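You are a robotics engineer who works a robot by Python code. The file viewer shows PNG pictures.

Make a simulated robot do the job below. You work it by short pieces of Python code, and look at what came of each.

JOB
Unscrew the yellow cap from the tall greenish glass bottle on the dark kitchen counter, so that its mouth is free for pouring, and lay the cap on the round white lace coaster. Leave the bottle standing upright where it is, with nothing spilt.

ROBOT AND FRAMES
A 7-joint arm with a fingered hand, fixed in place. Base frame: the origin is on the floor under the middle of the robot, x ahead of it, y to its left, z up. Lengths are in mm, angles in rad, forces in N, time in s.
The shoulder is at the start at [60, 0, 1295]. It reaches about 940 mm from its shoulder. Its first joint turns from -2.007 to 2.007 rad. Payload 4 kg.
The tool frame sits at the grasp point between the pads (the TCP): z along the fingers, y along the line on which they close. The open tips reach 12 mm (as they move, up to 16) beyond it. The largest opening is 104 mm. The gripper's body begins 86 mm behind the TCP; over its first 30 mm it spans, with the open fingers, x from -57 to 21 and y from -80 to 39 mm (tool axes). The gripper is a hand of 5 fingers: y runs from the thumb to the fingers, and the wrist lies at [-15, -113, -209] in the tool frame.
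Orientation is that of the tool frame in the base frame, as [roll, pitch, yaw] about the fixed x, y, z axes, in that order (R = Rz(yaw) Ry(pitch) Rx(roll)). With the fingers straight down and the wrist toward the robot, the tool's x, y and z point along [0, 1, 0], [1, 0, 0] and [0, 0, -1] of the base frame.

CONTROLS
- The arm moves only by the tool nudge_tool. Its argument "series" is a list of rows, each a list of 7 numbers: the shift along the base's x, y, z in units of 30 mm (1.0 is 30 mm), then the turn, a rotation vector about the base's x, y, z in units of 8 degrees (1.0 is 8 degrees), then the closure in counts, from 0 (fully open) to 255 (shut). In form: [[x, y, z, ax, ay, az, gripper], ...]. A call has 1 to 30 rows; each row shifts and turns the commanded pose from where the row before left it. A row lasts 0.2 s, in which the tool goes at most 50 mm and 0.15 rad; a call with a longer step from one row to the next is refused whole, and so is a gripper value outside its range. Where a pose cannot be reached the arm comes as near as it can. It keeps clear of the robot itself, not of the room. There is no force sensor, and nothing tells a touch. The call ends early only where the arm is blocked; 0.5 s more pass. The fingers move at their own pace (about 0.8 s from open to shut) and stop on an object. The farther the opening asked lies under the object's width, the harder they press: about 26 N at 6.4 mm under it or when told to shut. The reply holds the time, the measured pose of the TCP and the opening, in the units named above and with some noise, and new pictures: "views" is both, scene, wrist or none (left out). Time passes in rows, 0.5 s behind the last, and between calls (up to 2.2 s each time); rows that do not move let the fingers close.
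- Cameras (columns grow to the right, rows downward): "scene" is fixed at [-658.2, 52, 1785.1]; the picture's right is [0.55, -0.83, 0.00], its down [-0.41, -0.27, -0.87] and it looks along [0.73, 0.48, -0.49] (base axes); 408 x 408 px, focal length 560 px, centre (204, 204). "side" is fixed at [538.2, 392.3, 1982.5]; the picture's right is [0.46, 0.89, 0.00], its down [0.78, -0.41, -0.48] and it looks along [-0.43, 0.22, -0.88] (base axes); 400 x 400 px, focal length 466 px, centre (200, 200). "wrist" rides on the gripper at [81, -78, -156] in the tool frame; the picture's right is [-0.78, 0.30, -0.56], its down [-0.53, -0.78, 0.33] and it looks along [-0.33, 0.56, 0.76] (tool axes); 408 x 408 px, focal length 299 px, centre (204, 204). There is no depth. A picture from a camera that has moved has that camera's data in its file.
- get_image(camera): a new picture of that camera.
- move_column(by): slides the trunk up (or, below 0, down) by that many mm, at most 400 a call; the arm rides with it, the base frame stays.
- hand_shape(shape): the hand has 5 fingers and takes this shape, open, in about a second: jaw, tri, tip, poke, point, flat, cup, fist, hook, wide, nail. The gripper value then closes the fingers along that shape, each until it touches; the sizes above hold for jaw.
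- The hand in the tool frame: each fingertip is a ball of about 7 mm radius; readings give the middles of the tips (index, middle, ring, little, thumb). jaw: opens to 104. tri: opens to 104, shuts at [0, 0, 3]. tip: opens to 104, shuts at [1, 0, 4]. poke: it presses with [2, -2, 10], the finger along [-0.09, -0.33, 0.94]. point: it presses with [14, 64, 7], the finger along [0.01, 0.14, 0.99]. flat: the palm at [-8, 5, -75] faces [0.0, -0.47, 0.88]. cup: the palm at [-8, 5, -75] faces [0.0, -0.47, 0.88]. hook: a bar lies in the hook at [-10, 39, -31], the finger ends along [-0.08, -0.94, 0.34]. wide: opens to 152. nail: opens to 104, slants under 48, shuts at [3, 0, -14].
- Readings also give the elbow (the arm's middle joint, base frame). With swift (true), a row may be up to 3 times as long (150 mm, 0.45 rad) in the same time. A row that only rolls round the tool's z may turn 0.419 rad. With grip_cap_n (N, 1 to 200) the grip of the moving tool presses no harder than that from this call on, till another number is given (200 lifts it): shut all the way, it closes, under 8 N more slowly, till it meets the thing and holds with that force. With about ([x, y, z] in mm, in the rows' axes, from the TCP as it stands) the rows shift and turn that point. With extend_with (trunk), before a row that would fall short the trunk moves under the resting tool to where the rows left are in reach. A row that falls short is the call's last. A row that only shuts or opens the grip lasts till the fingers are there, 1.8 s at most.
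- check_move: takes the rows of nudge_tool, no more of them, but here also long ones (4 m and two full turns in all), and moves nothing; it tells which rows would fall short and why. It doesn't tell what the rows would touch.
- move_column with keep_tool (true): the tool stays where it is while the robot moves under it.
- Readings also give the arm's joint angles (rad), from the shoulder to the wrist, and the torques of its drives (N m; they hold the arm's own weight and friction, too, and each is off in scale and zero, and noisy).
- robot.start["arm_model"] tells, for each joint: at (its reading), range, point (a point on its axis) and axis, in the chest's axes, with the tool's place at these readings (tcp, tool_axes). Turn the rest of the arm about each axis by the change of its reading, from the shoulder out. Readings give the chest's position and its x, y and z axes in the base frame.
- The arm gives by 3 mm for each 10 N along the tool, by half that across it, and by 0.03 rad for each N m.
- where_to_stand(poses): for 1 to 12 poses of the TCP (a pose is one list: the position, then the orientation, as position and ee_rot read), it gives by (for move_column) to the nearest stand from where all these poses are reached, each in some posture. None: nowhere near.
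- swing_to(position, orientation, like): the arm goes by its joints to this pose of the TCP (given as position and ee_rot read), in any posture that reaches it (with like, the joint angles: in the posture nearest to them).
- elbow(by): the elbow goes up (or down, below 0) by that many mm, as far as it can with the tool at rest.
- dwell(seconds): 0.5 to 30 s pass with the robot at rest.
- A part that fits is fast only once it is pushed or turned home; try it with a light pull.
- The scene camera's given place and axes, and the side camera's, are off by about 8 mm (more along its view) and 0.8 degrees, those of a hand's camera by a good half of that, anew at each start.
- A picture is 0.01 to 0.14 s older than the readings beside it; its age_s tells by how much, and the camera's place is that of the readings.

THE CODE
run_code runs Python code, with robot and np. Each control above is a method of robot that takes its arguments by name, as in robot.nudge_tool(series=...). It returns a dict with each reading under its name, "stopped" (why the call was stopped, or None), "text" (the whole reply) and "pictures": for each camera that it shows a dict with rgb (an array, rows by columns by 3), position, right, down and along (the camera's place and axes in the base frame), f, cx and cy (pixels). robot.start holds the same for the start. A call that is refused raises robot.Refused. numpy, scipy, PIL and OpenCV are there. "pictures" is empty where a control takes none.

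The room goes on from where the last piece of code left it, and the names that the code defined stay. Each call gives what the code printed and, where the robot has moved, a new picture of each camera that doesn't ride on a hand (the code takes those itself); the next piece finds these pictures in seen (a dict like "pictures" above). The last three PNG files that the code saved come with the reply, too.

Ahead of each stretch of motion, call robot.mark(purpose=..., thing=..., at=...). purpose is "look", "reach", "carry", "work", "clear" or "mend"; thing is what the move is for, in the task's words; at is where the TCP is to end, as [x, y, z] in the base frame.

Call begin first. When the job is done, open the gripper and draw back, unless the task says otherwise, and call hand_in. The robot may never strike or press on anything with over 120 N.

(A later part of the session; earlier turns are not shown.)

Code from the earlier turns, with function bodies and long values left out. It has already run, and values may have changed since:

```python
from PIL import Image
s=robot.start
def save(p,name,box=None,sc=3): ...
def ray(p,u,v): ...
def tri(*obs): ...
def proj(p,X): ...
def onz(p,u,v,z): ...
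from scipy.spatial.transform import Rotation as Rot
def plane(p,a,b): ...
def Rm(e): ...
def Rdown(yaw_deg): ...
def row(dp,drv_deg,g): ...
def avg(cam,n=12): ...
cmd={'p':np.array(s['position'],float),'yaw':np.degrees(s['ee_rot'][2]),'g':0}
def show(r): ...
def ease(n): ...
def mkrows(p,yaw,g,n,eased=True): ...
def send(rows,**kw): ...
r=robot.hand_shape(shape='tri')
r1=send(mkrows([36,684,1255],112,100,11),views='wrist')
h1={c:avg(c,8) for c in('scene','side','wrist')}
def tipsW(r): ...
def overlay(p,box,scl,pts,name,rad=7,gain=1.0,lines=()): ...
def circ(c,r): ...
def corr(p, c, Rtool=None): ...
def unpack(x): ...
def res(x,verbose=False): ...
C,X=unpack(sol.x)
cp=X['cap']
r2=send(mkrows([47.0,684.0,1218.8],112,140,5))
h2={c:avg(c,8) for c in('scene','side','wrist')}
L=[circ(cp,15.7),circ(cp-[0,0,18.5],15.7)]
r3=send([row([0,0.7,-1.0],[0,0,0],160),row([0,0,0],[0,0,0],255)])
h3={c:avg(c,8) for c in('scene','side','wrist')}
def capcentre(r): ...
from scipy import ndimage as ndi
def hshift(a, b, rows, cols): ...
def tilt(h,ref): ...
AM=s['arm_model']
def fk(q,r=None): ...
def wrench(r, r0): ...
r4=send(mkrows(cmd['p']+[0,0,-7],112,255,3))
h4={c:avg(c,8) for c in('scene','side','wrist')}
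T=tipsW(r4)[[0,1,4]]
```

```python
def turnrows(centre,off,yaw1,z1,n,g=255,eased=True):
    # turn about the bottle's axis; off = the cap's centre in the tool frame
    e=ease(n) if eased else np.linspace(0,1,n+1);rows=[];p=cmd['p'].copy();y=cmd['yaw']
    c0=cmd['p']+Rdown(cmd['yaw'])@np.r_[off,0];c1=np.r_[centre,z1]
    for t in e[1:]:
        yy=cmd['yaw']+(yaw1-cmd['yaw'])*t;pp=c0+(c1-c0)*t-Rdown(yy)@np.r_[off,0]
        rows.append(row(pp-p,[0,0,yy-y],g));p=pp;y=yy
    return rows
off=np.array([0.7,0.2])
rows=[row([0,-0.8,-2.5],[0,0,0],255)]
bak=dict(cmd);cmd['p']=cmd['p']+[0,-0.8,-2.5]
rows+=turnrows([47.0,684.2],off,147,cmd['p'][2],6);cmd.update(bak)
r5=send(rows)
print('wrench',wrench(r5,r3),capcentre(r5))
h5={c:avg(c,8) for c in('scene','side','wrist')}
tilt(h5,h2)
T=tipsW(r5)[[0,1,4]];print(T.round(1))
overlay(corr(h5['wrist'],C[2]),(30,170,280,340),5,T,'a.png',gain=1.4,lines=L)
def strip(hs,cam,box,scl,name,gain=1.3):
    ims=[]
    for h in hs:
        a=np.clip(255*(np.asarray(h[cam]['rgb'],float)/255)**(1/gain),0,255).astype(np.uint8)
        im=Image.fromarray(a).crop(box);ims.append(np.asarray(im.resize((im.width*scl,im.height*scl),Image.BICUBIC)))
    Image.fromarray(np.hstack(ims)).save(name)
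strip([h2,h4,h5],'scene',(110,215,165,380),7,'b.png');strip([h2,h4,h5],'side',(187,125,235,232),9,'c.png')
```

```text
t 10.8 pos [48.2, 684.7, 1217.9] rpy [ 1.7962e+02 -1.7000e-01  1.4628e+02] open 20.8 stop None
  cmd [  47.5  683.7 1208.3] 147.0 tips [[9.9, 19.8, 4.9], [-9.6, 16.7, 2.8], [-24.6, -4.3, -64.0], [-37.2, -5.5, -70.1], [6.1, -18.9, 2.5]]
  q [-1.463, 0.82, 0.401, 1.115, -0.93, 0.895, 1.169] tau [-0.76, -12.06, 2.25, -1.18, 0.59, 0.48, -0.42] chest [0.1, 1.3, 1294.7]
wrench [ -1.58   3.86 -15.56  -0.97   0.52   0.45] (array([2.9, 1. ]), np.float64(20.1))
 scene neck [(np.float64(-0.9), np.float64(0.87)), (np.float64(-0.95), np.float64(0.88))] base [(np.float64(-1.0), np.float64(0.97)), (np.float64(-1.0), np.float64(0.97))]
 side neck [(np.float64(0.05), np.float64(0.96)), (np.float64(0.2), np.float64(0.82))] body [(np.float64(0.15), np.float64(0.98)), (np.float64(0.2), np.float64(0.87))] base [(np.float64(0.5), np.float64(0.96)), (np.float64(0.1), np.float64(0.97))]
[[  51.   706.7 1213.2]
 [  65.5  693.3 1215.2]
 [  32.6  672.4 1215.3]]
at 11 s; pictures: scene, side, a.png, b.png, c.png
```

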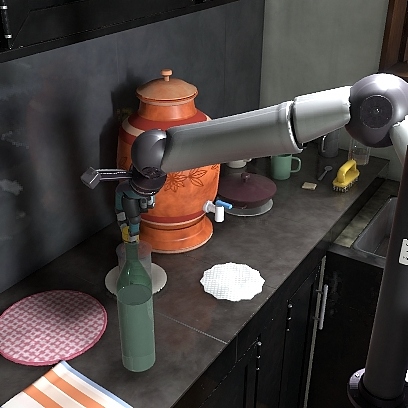

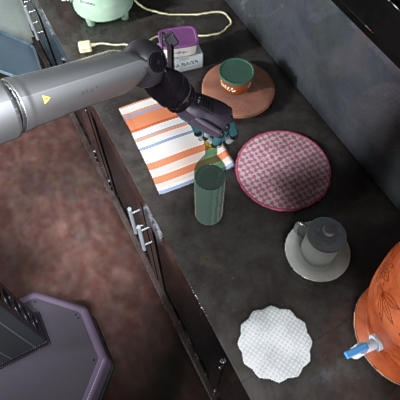

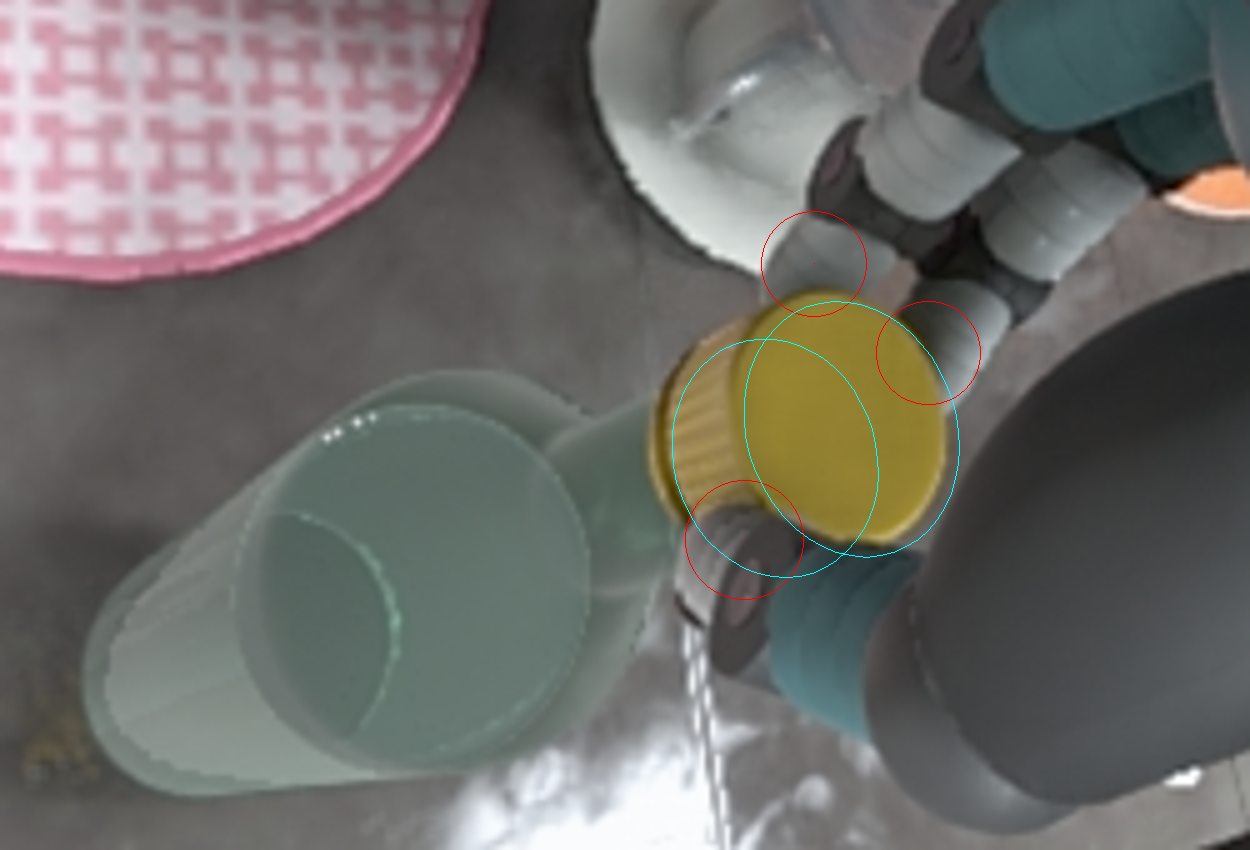

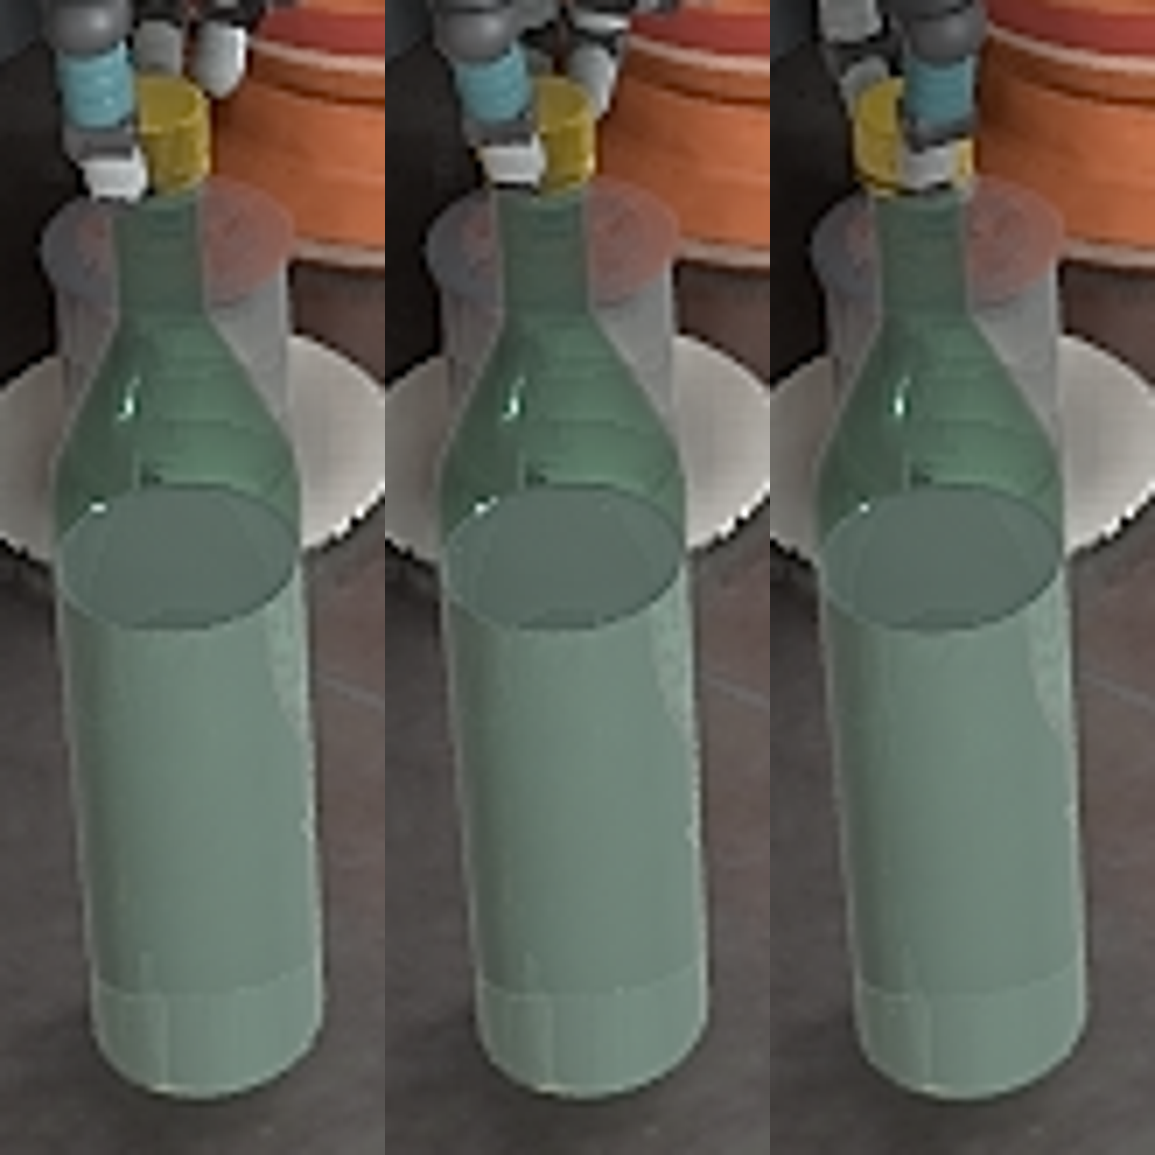

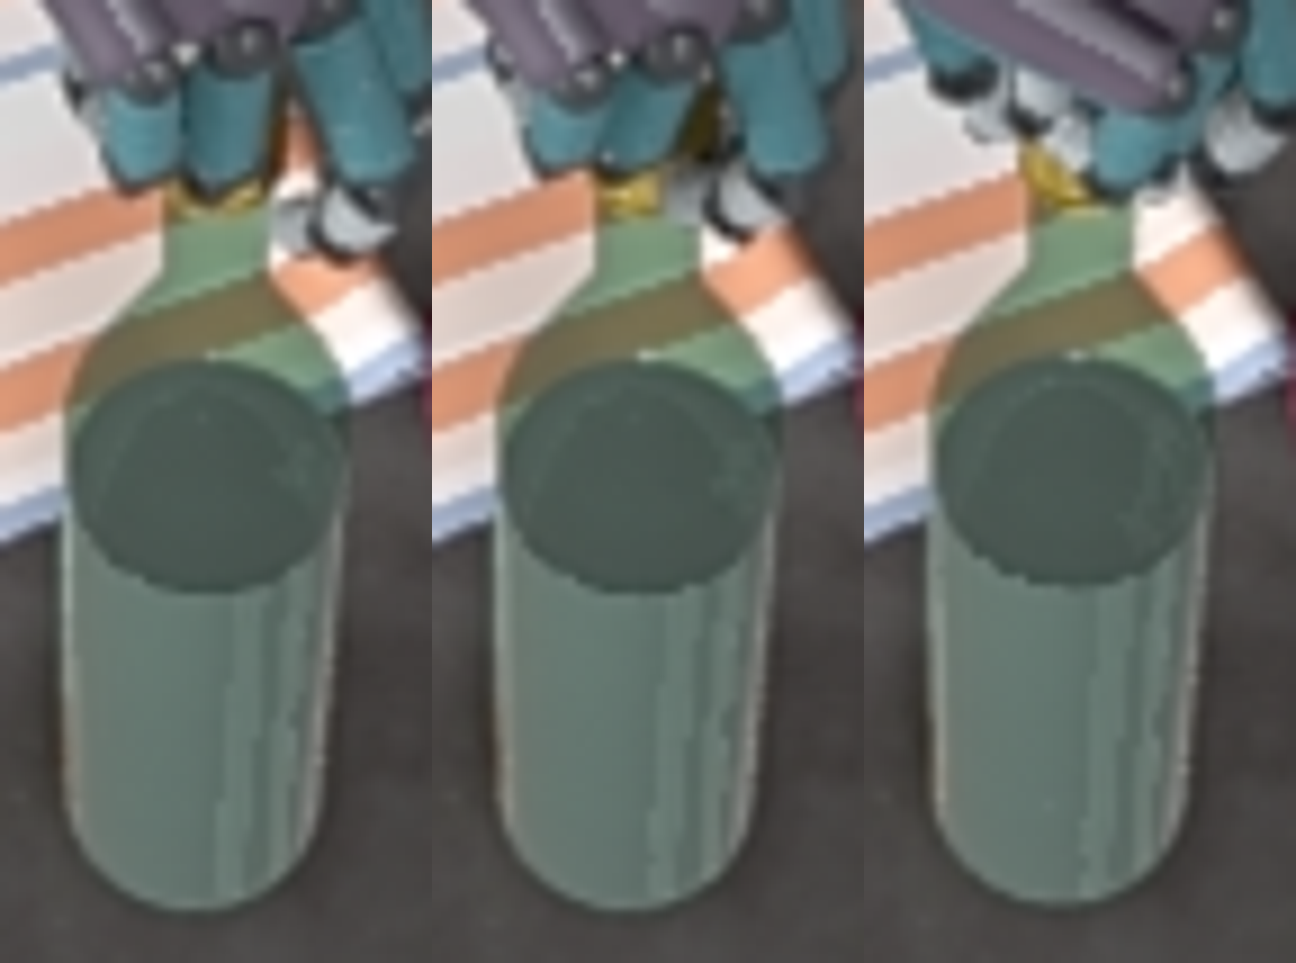

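```python
def chain(q):
    pts=[np.array(p,float) for p in AM['point']];ax=[np.array(a,float)/np.linalg.norm(a) for a in AM['axis']]
    tcp=np.array(AM['tcp'],float);Rt=np.array(AM['tool_axes'],float).T
    for i in range(7):
        R=Rot.from_rotvec(ax[i]*(q[i]-AM['at'][i])).as_matrix();o=pts[i].copy()
        for j in range(i+1,7): pts[j]=o+R@(pts[j]-o);ax[j]=R@ax[j]
        tcp=o+R@(tcp-o);Rt=R@Rt
    return pts,ax,tcp,Rt
def greg(q):
    pts,ax,tcp,Rt=chain(q)
    ms=[(pts[3],3),(pts[5],5),(tcp+Rt@[-10,-60,-130],7),(tcp+Rt@[81,-78,-156],7)]
    Y=np.zeros((7,len(ms)))
    for k,(c,n) in enumerate(ms):
        for i in range(n): Y[i,k]=ax[i]@np.cross((c-pts[i])/1000,[0,0,9.81])
    return Y
free=[s,r,r1,r2]
wt=1/np.array([.4,.8,.3,.3,.1,.1,.06])
def fitg(free):
    Y=np.vstack([greg(f['joint angles'])*wt[:,None] for f in free]);t=np.concatenate([np.array(f['joint torques'])*wt for f in free])
    return np.linalg.lstsq(Y,t,rcond=None)[0]
mg=fitg(free);print(mg)
def ext(f): return np.array(f['joint torques'])-greg(f['joint angles'])@mg
for f in free+[r3,r4,r5]: print(ext(f).round(2))
bias=np.mean([ext(f) for f in(r1,r2)],0)
def wrench2(f):
    J=fk(f['joint angles'])[2];dt=ext(f)-bias
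    A=J.T*wt[:,None];pr=np.diag([1/2,1/2,1/100,1/.15,1/.15,1/2])
    w=np.linalg.lstsq(np.r_[A,pr],np.r_[dt*wt,np.zeros(6)],rcond=None)[0]
    return w.round(2),(dt-J.T@w).round(2)
for f in(r3,r4,r5): print(wrench2(f))
print(fk(r5['joint angles'])[2].round(3))
strip([h3,h4,h5],'wrist',(150,215,235,300),6,'a.png',gain=1.2)
```

```text
[ 4.07493789  0.58607541  1.61599941 -0.08217168]
[-0.37 -0.7   0.99  0.03 -0.06  0.08 -0.  ]
[-0.18 -1.07  0.87 -0.07 -0.06  0.06 -0.06]
[-0.36  0.25  0.99  0.44  0.02  0.03  0.04]
[ 0.01  0.03  0.87  0.16 -0.07 -0.02  0.07]
[ 0.06 -0.6   0.58  0.18 -0.32  0.17  0.01]
[-0.06  8.24  1.09  3.22  1.03  0.29 -0.13]
[-0.75 10.66  0.66  6.02  1.18  0.82 -0.42]
(array([ 0.6 , -0.54,  1.  ,  0.01, -0.08,  0.03]), array([-0.13, -0.1 , -0.02,  0.12, -0.03,  0.  ,  0.01]))
(array([ 0.26, -0.23, -9.1 , -0.1 ,  0.03,  0.02]), array([-0.04,  1.81, -0.07, -0.6 ,  0.04,  0.05, -0.02]))
(array([ -0.44,  -0.99, -13.75,  -0.12,   0.07,   0.37]), array([ 0.09,  1.03,  0.05, -0.44,  0.09,  0.05, -0.03]))
[[ 0.681 -0.008 -0.52  -0.07  -0.159  0.139 -0.023]
 [ 0.011 -0.074 -0.002 -0.307 -0.068 -0.181  0.029]
 [-0.    -0.676  0.062 -0.41  -0.073 -0.058  0.01 ]
 [-0.    -0.994  0.079 -0.944 -0.253 -0.734  0.333]
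 [ 0.002  0.108  0.726 -0.166  0.919 -0.386  0.512]
 [-1.     0.     0.683  0.285 -0.303 -0.558 -0.792]]
at 11 s; pictures: a.png
```

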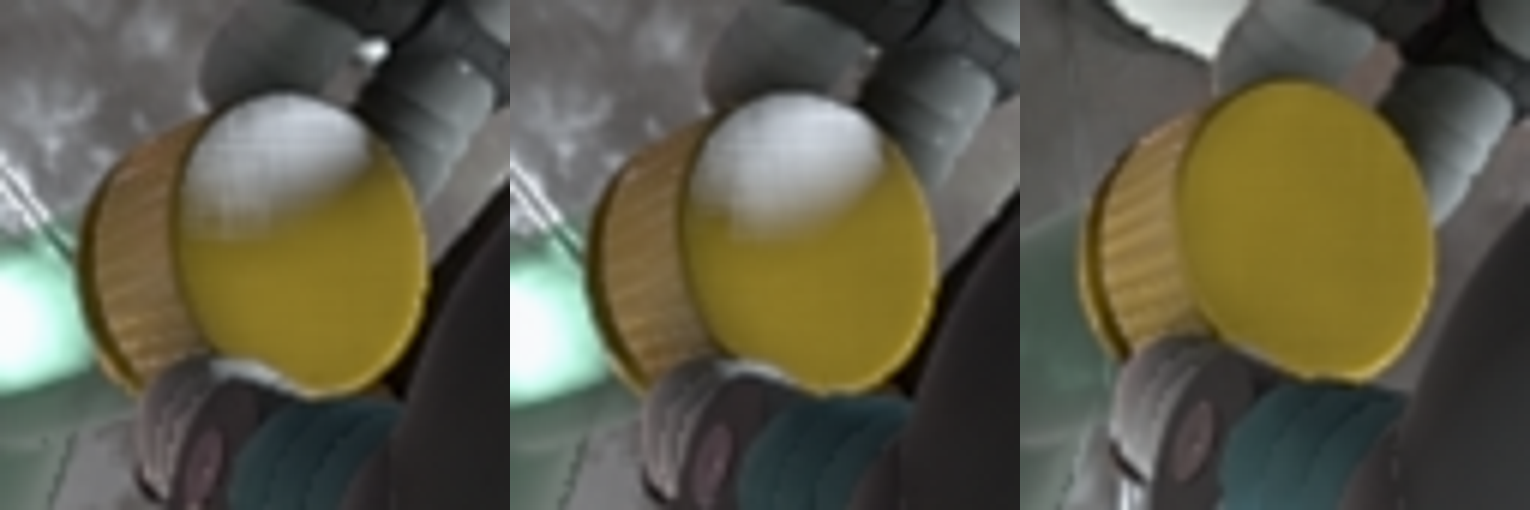

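```python
def axis_now(off): return (cmd['p']+Rdown(cmd['yaw'])@np.r_[off,0])[:2]
def presturn(dz,yaw1,off,npre,n,dz2=0,shift=(0,0)):
    bak=dict(cmd);rows=[]
    if npre: rows=mkrows(cmd['p']+[0,0,dz],cmd['yaw'],255,npre,eased=False);cmd['p']=cmd['p']+[0,0,dz]
    rows+=turnrows(axis_now(off)+shift,off,yaw1,cmd['p'][2]+dz2,n);cmd.update(bak);return rows
def report(r,prev=None):
    print('wrench',wrench2(r),capcentre(r));h={c:avg(c,6) for c in('scene','side','wrist')}
    tilt(h,h2);print(tipsW(r)[[0,1,4]].round(1));return h
r6=send(presturn(-8,172,np.array([2.7,0.8]),2,5))
h6=report(r6)
strip([h4,h5,h6],'wrist',(150,215,235,300),6,'a.png',gain=1.2)
strip([h2,h5,h6],'scene',(110,215,165,380),7,'b.png');strip([h2,h5,h6],'side',(187,125,235,232),9,'c.png')
```

```text
t 13.2 pos [51.2, 685.2, 1213.6] rpy [178.99  -0.34 171.43] open 23.2 stop None
  cmd [  48.2  684.6 1200.3] 172.0 tips [[7.9, 18.6, 4.5], [-8.4, 14.5, 1.8], [-24.6, -4.3, -64.0], [-37.2, -5.5, -70.1], [8.7, -18.5, 1.4]]
  q [-1.258, 0.829, 0.604, 1.189, -0.864, 0.674, 0.67] tau [-1.72, -5.65, 1.65, 2.0, 0.72, 1.45, -0.39] chest [0.0, 1.8, 1294.6]
wrench (array([ -1.63,  -0.36, -21.57,  -0.17,   0.08,   0.35]), array([-0.06,  2.23,  0.19, -0.75,  0.12,  0.1 , -0.04])) (array([ 3.9, -0. ]), np.float64(19.1))
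 scene neck [(np.float64(-1.45), np.float64(0.69)), (np.float64(-1.6), np.float64(0.61))] base [(np.float64(-1.1), np.float64(0.91)), (np.float64(-1.25), np.float64(0.87))]
 side neck [(np.float64(1.1), np.float64(0.92)), (np.float64(1.3), np.float64(0.81))] body [(np.float64(1.35), np.float64(0.93)), (np.float64(1.25), np.float64(0.74))] base [(np.float64(1.55), np.float64(0.96)), (np.float64(1.3), np.float64(0.92))]
[[  46.1  704.8 1209.5]
 [  61.7  698.3 1212. ]
 [  39.8  668.2 1211.9]]
at 13 s; pictures: scene, side, a.png, b.png, c.png
```

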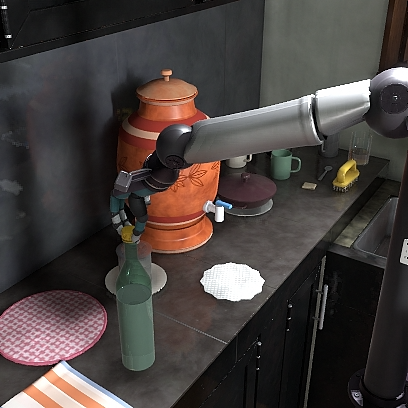

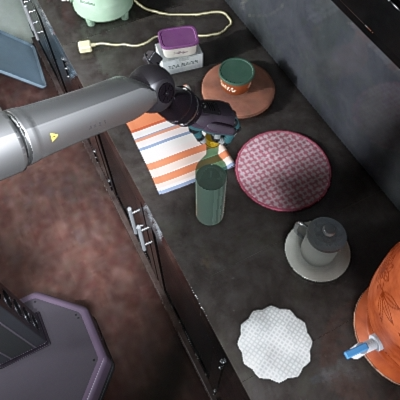

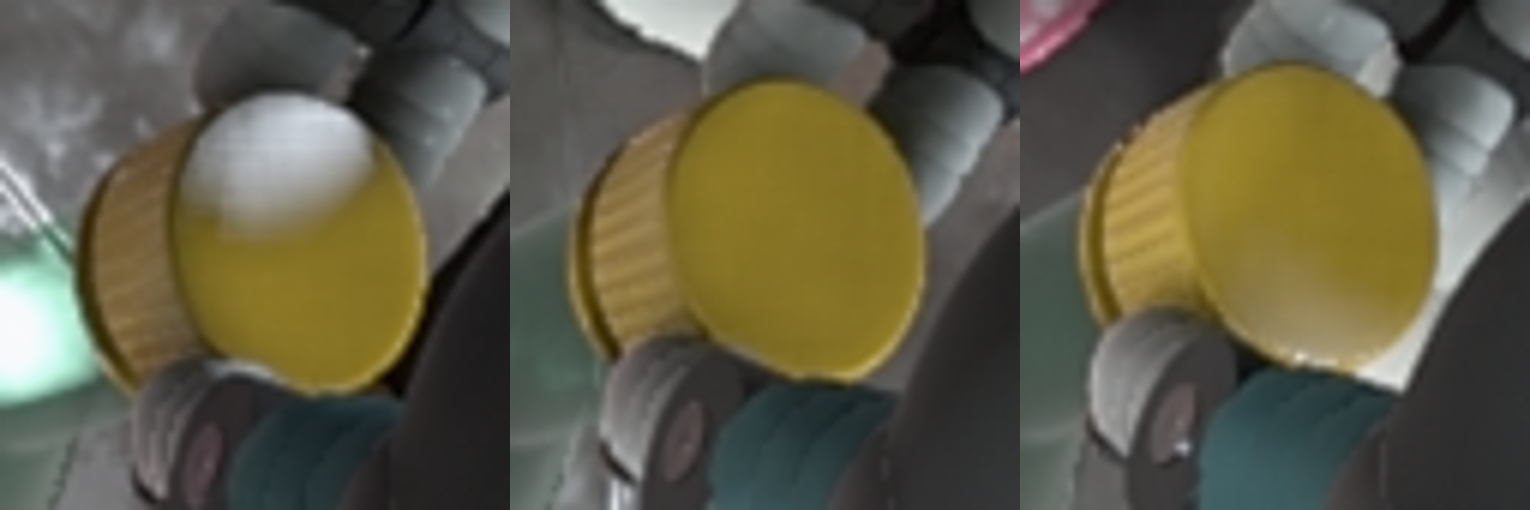

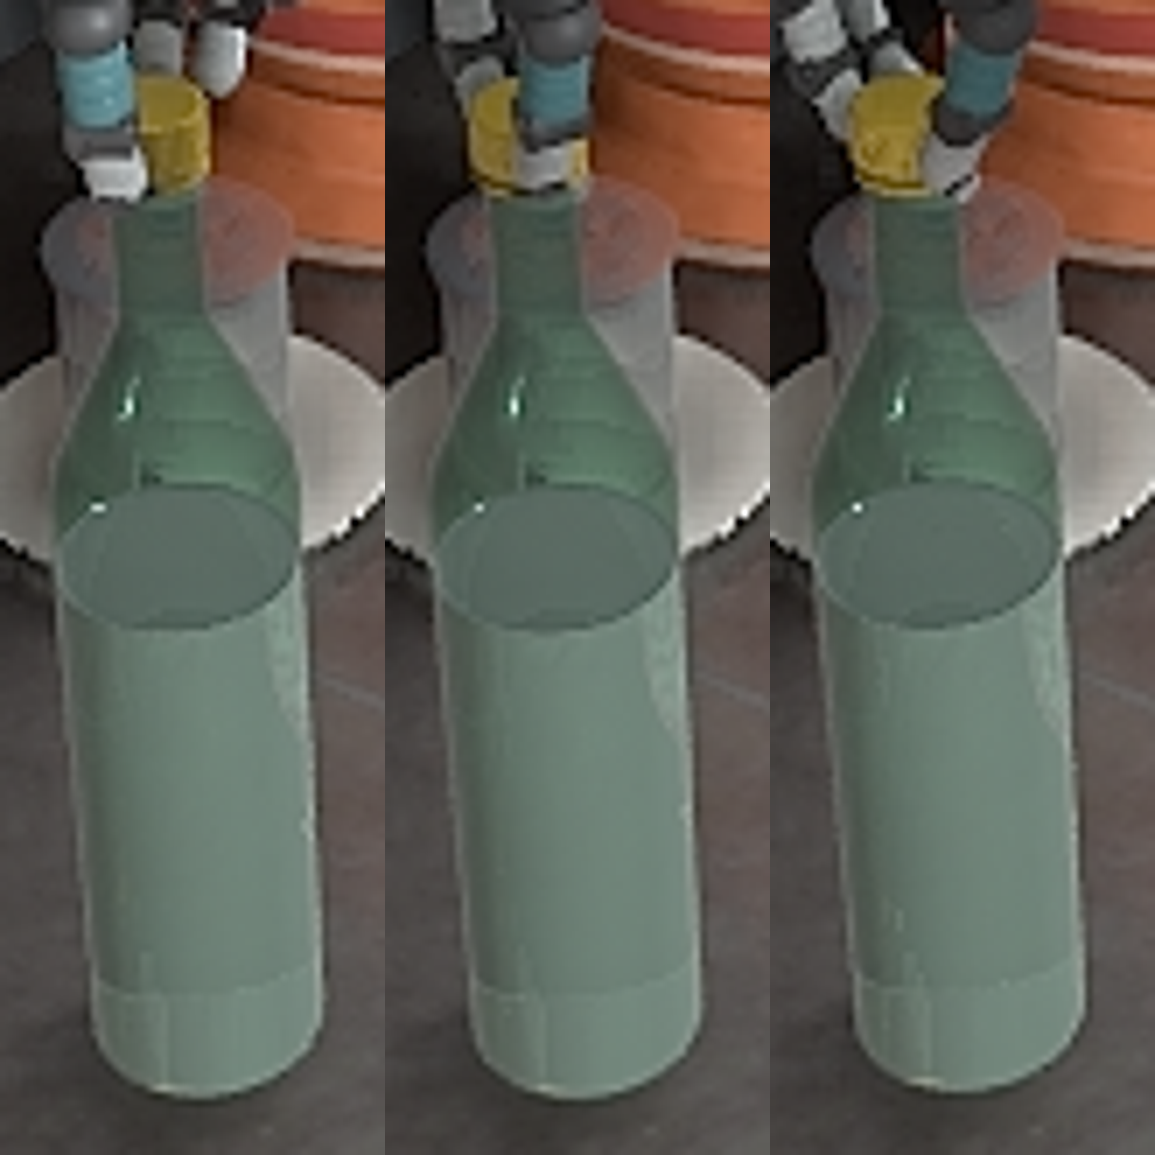

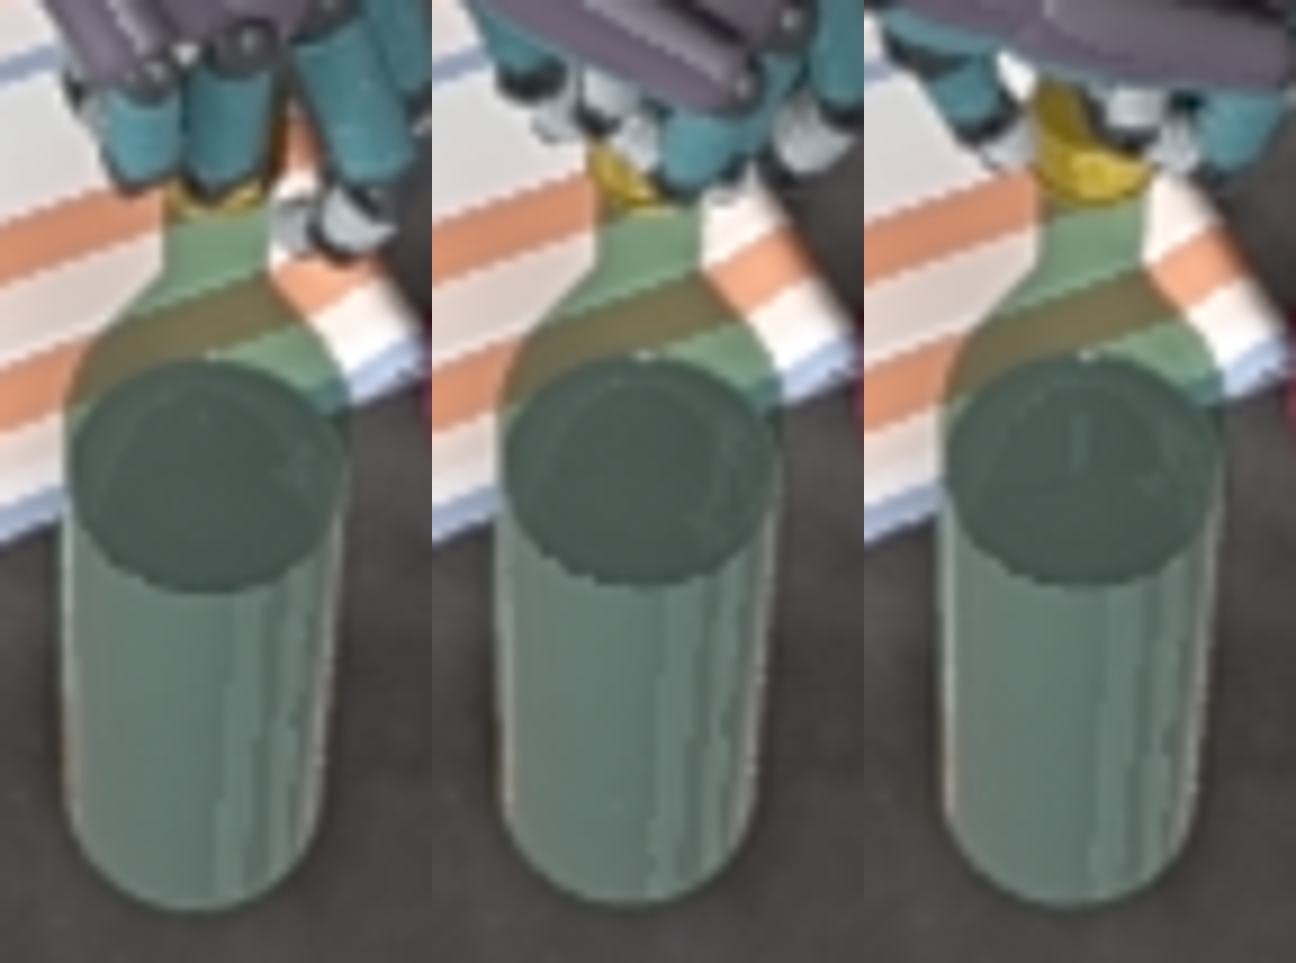

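```python
import cv2
h6['wrist']=avg('wrist',30)
def enh(p,box,scl,k=3.0,sig=6):
    a=np.asarray(p['rgb'],float)[box[1]:box[3],box[0]:box[2]]
    b=cv2.GaussianBlur(a,(0,0),sig);a=np.clip(0.5*b+60+k*(a-b),0,255).astype(np.uint8)
    return cv2.resize(a,None,fx=scl,fy=scl,interpolation=cv2.INTER_CUBIC)
box=(40,225,200,340)
Image.fromarray(np.vstack([enh(h['wrist'],box,6,4) for h in(h4,h5)])).save('a.png')
Image.fromarray(enh(h6['wrist'],box,8,4)).save('b.png')
save(h6['wrist'],'c.png',sc=3)
```

```text
at 13 s; pictures: a.png, b.png, c.png
```

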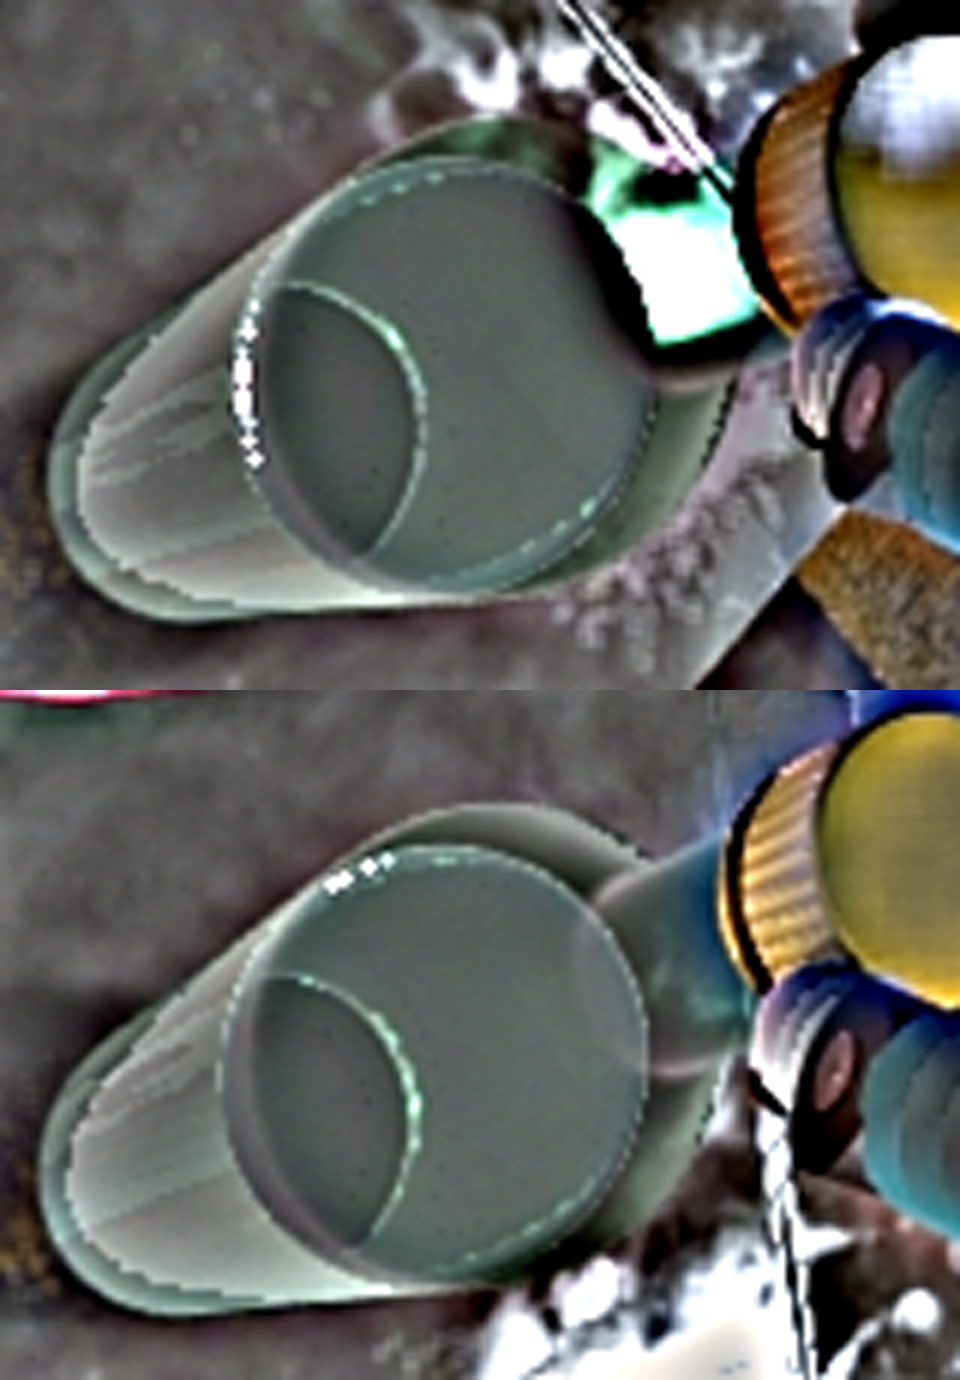

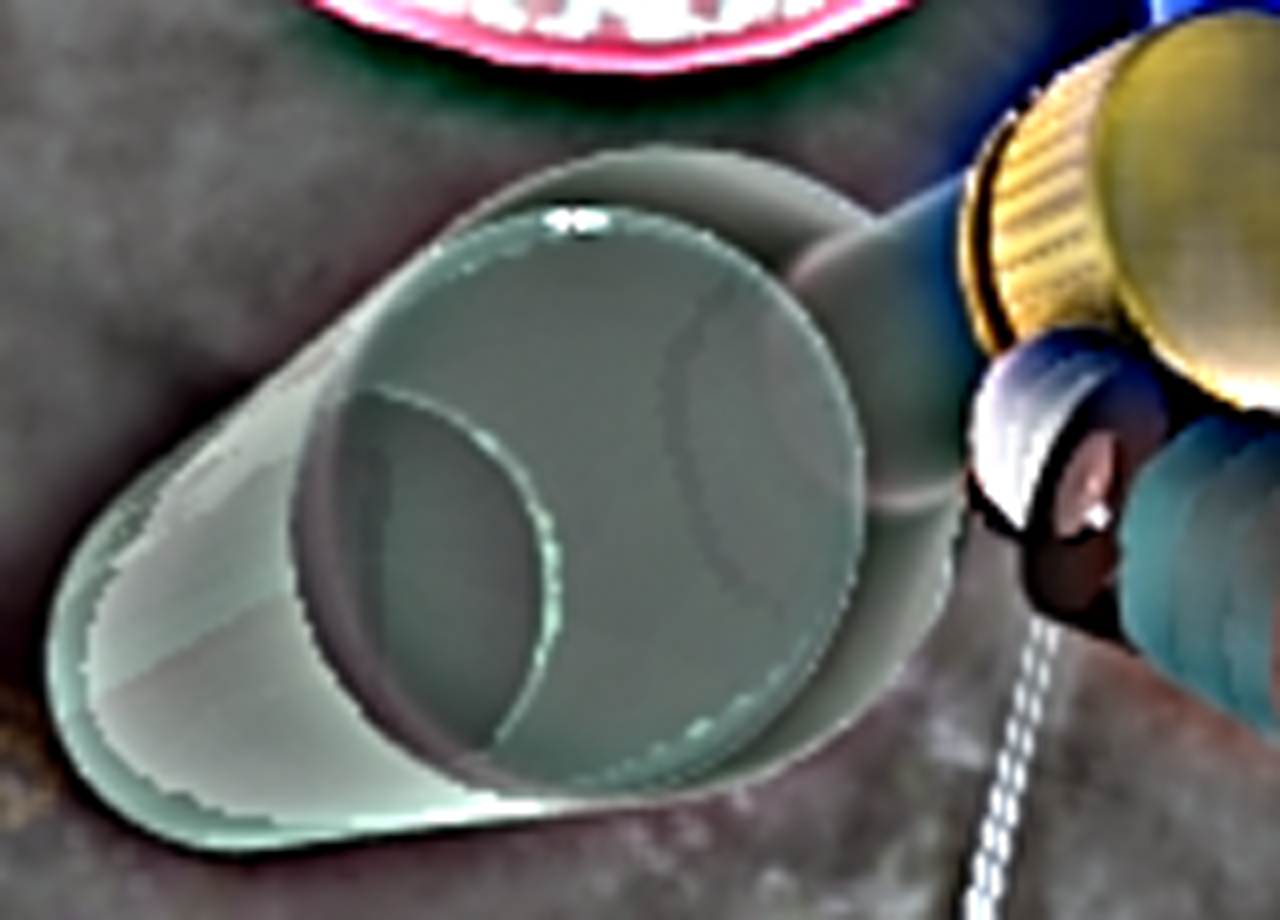

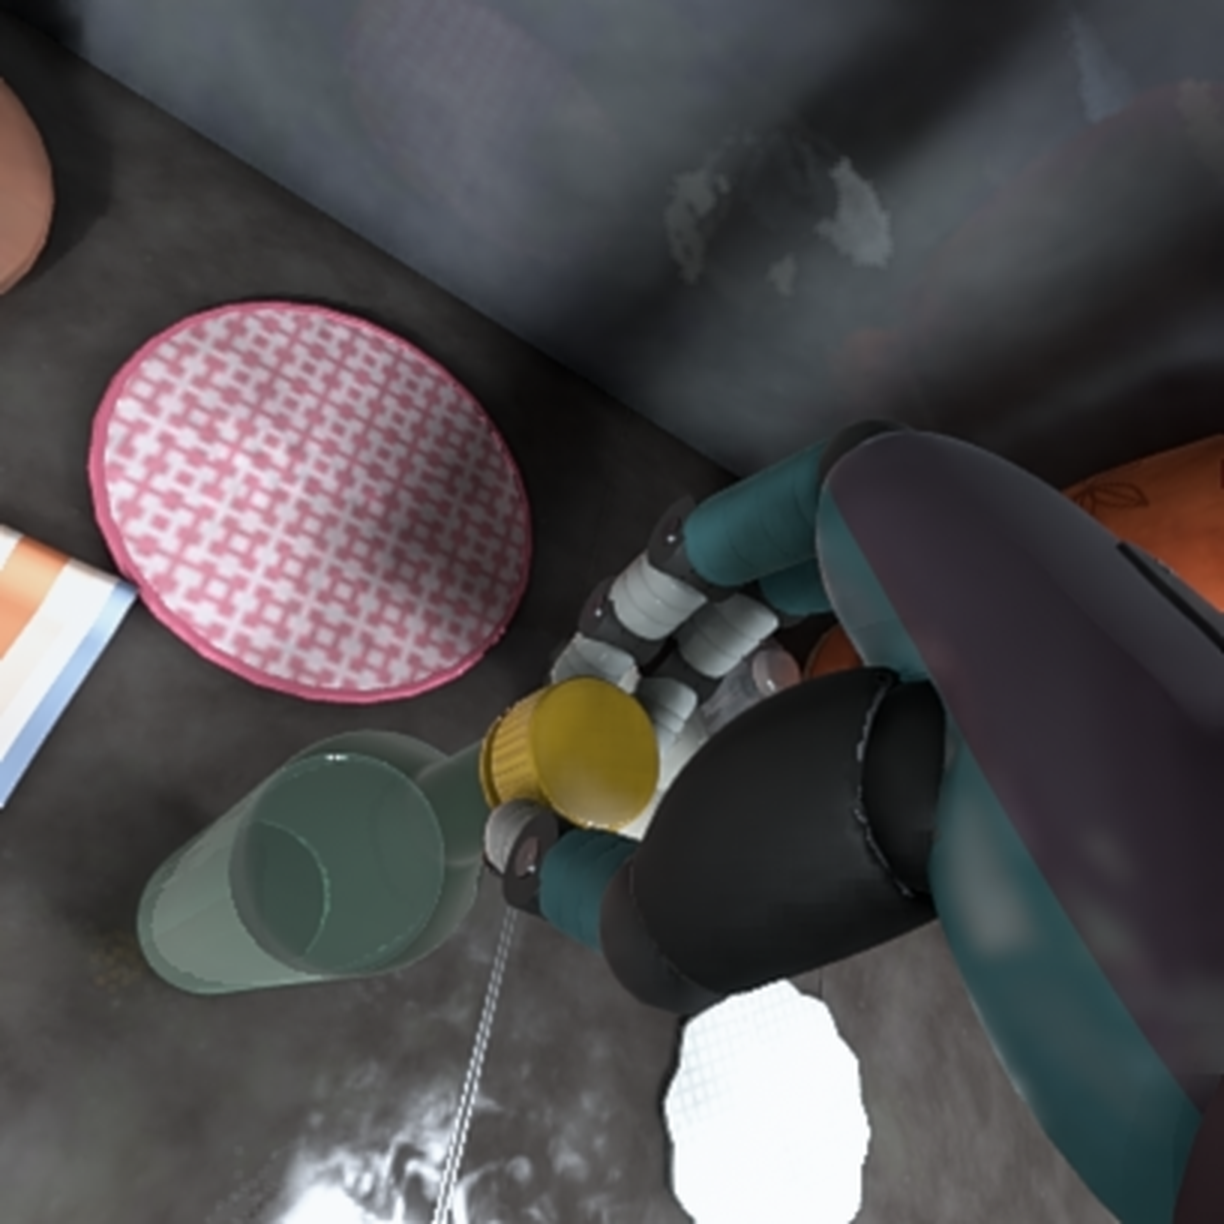

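```python
r7=send(presturn(0,207,np.array([3.7,0.3]),0,6,dz2=2,shift=(0.8,0.3)))
h7=report(r7);print(ext(r7)-bias)
strip([h5,h6,h7],'wrist',(150,215,235,300),6,'a.png',gain=1.2)
strip([h2,h6,h7],'scene',(110,215,165,380),7,'b.png');strip([h2,h6,h7],'side',(187,125,235,232),9,'c.png')
```

```text
t 14.9 pos [47.6, 686.9, 1214.2] rpy [ 1.7905e+02  6.0000e-02 -1.5367e+02] open 22.4 stop None
  cmd [  48.8  687.1 1202.3] 207.0 tips [[7.3, 20.9, 4.2], [-9.2, 12.8, 0.2], [-24.6, -4.3, -64.0], [-37.2, -5.5, -70.1], [12.0, -18.0, 2.1]]
  q [-1.014, 1.047, 1.045, 1.065, -0.73, 0.78, -0.208] tau [0.53, -10.86, 0.21, -0.61, -0.71, 1.3, -0.45] chest [-0.2, 2.0, 1295.1]
wrench (array([  1.76,   0.81, -17.98,  -0.1 ,   0.1 ,   0.42]), array([-0.07,  2.15,  0.13, -0.63,  0.06,  0.07, -0.02])) (array([6.8, 1.1]), np.float64(19.8))
 scene neck [(np.float64(-2.2), np.float64(0.79)), (np.float64(-2.2), np.float64(0.77))] base [(np.float64(-2.15), np.float64(0.89)), (np.float64(-2.0), np.float64(0.96))]
 side neck [(np.float64(-0.35), np.float64(0.73)), (np.float64(-0.0), np.float64(0.75))] body [(np.float64(-0.05), np.float64(0.94)), (np.float64(-0.5), np.float64(0.58))] base [(np.float64(-0.35), np.float64(0.97)), (np.float64(-0.55), np.float64(0.93))]
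[[  31.8  702.5 1210.3]
 [  50.2  702.5 1214.2]
 [  44.8  665.5 1211.8]]
[ 0.72140686 12.50215242 -6.10704542  4.34271176 -0.80528788  2.11914788
 -0.50466569]
at 15 s; pictures: scene, side, a.png, b.png, c.png
```

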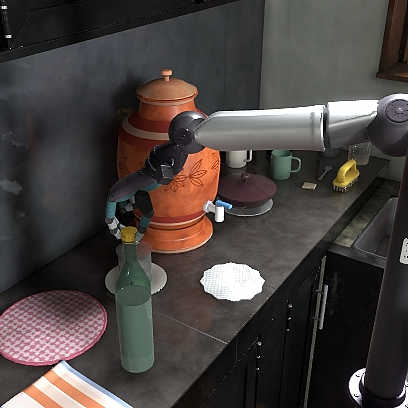

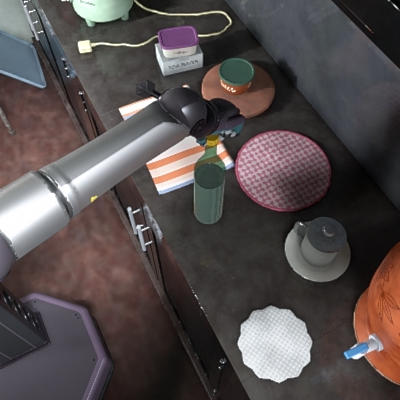

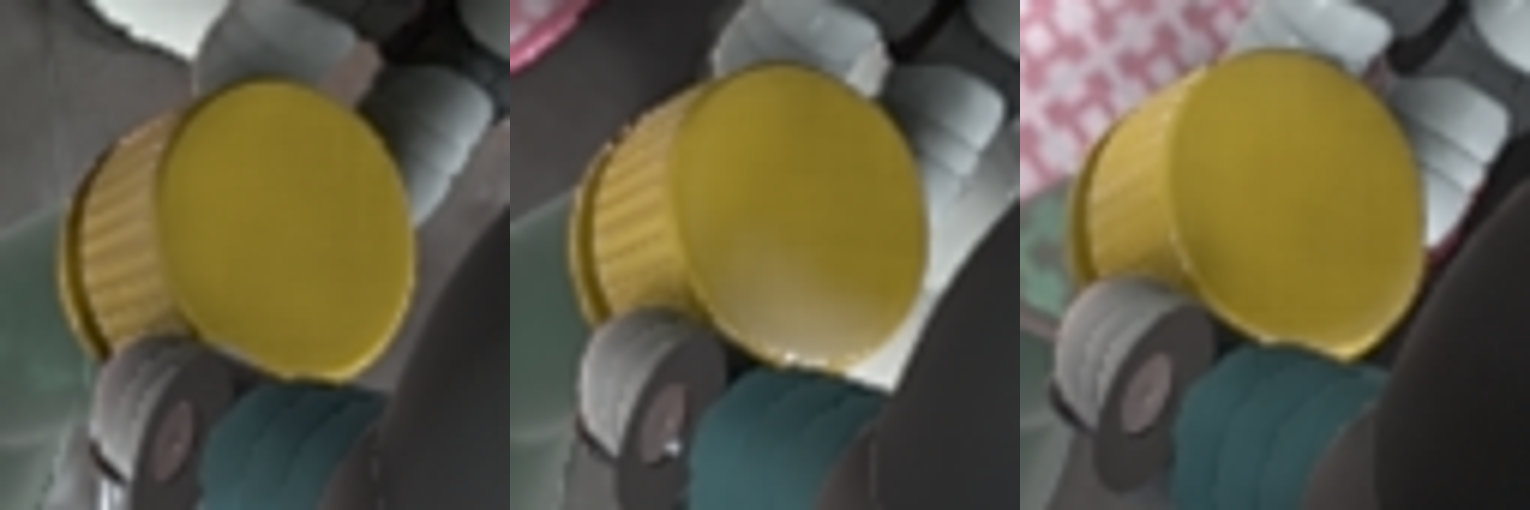

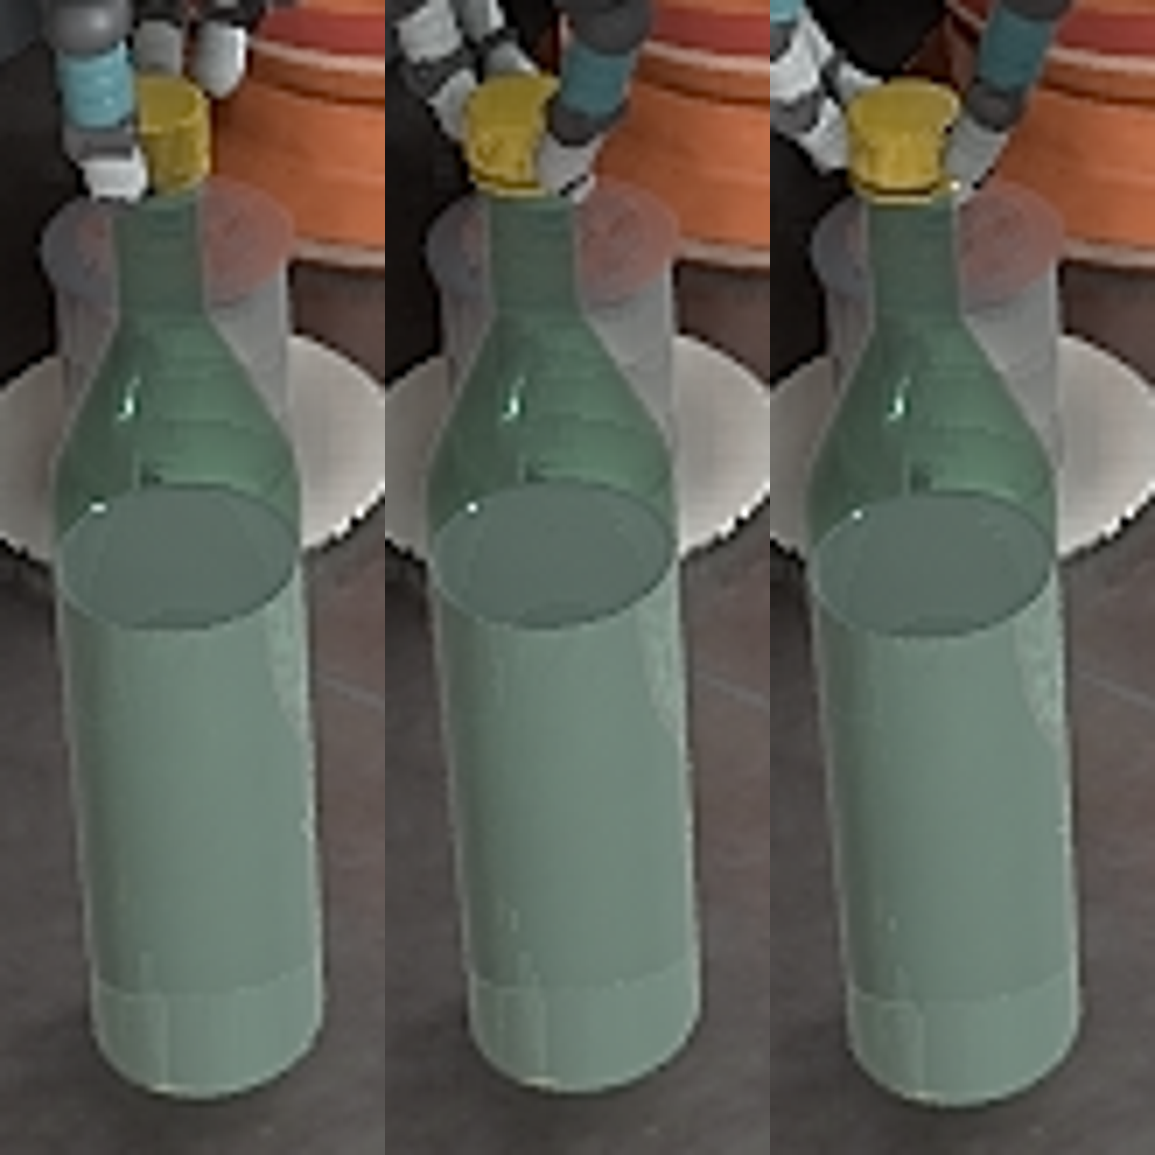

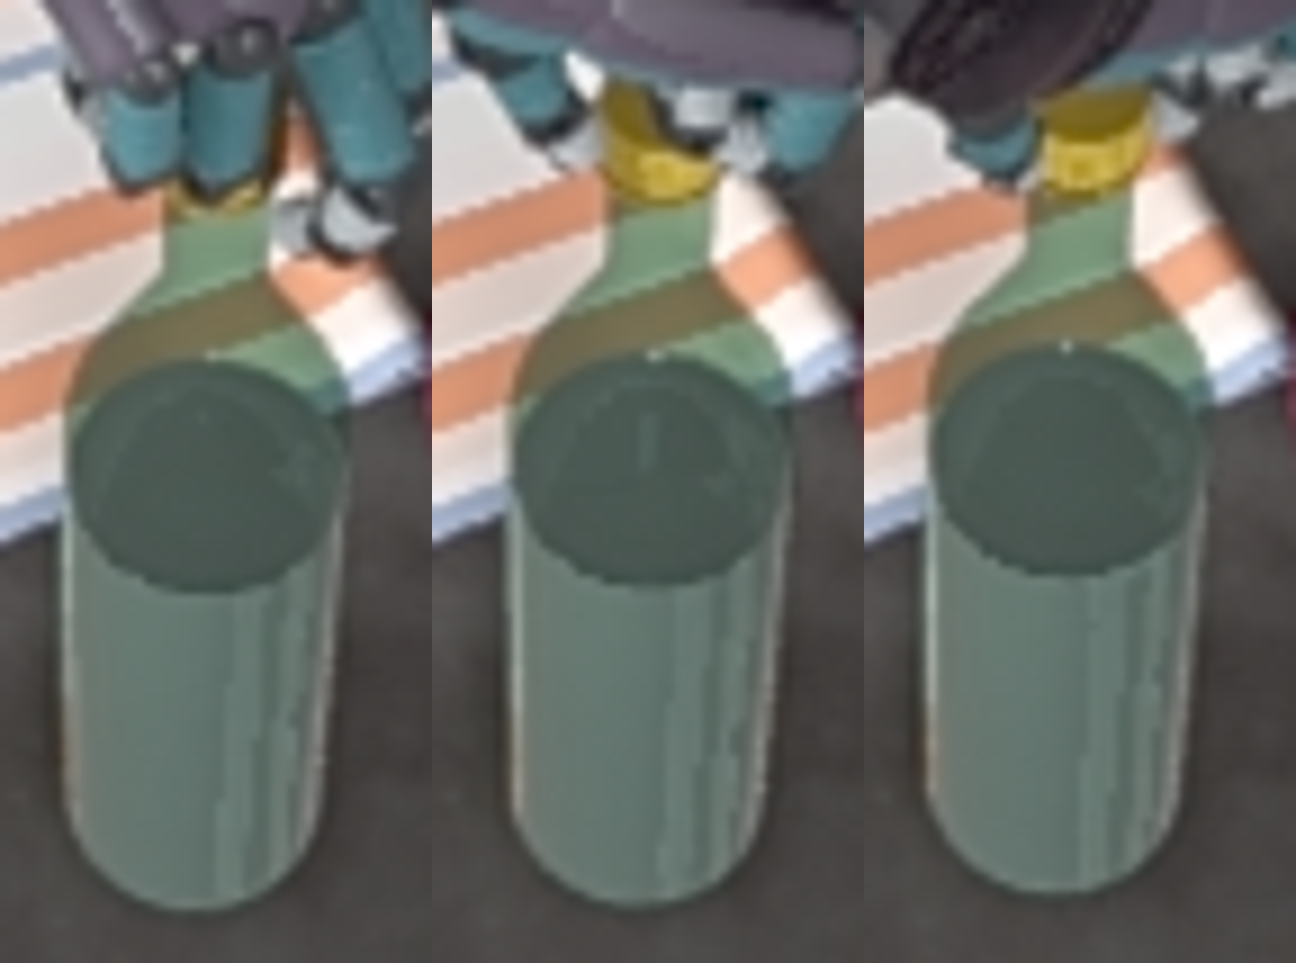

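```python
robot.mark(purpose='mend',thing='bottle (turned along with its cap)',at=[41,686,1262])
rows=[];p=cmd['p'].copy();y=cmd['yaw'];y0=y;z0=p[2]
c0=axis_now(np.array([6.8,1.1]));c1=np.array([41.3,686.0])
for t in ease(13)[1:]:
    yy=y0+(124-y0)*t;k=min(1,(y0-yy)/25)
    o=np.array([6.8,1.1])*(1-k)+np.array([0.5,0])*k
    pp=np.r_[c0+(c1-c0)*k,z0+(1212.5-z0)*k]-Rdown(yy)@np.r_[o,0]
    rows.append(row(pp-p,[0,0,yy-y],255));p=pp;y=yy
r8=send(rows)
h8=report(r8);print(ext(r8)-bias)
strip([h4,h7,h8],'wrist',(150,215,235,300),6,'a.png',gain=1.2)
strip([h2,h7,h8],'scene',(110,215,165,380),7,'b.png')
```

```text
t 18.1 pos [41.9, 683.7, 1213.8] rpy [179.91  -0.29 124.27] open 21.5 stop None
  cmd [  41.6  685.6 1212.5] 124.0 tips [[7.3, 20.9, 4.2], [-8.4, 14.1, 3.3], [-24.6, -4.3, -64.0], [-37.2, -5.5, -70.1], [12.7, -17.6, 1.7]]
  q [-1.606, 0.909, 0.29, 0.934, -0.901, 1.176, 1.466] tau [-0.75, -19.64, 1.23, -5.42, -0.27, 0.33, 0.07] chest [-0.5, 3.2, 1295.4]
wrench (array([-0.2 , -0.5 , -4.29, -0.08, -0.08, -0.19]), array([-0.62,  1.26, -0.42, -0.39,  0.02,  0.04, -0.01])) (array([6.5, 1.2]), np.float64(19.8))
 scene neck [(np.float64(-0.4), np.float64(0.21)), (np.float64(0.3), np.float64(0.32))] base [(np.float64(2.55), np.float64(0.27)), (np.float64(3.0), np.float64(0.14))]
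 side neck [(np.float64(0.75), np.float64(0.43)), (np.float64(1.45), np.float64(0.49))] body [(np.float64(1.15), np.float64(0.91)), (np.float64(0.3), np.float64(0.55))] base [(np.float64(0.8), np.float64(0.92)), (np.float64(0.4), np.float64(0.91))]
[[  55.1  701.5 1209.7]
 [  58.3  684.7 1210.5]
 [  20.2  684.3 1212.1]]
[-0.57369712  4.29449455 -0.47601505  1.4623831   0.51096097  0.42682852
  0.01464065]
at 18 s; pictures: scene, side, a.png, b.png
```

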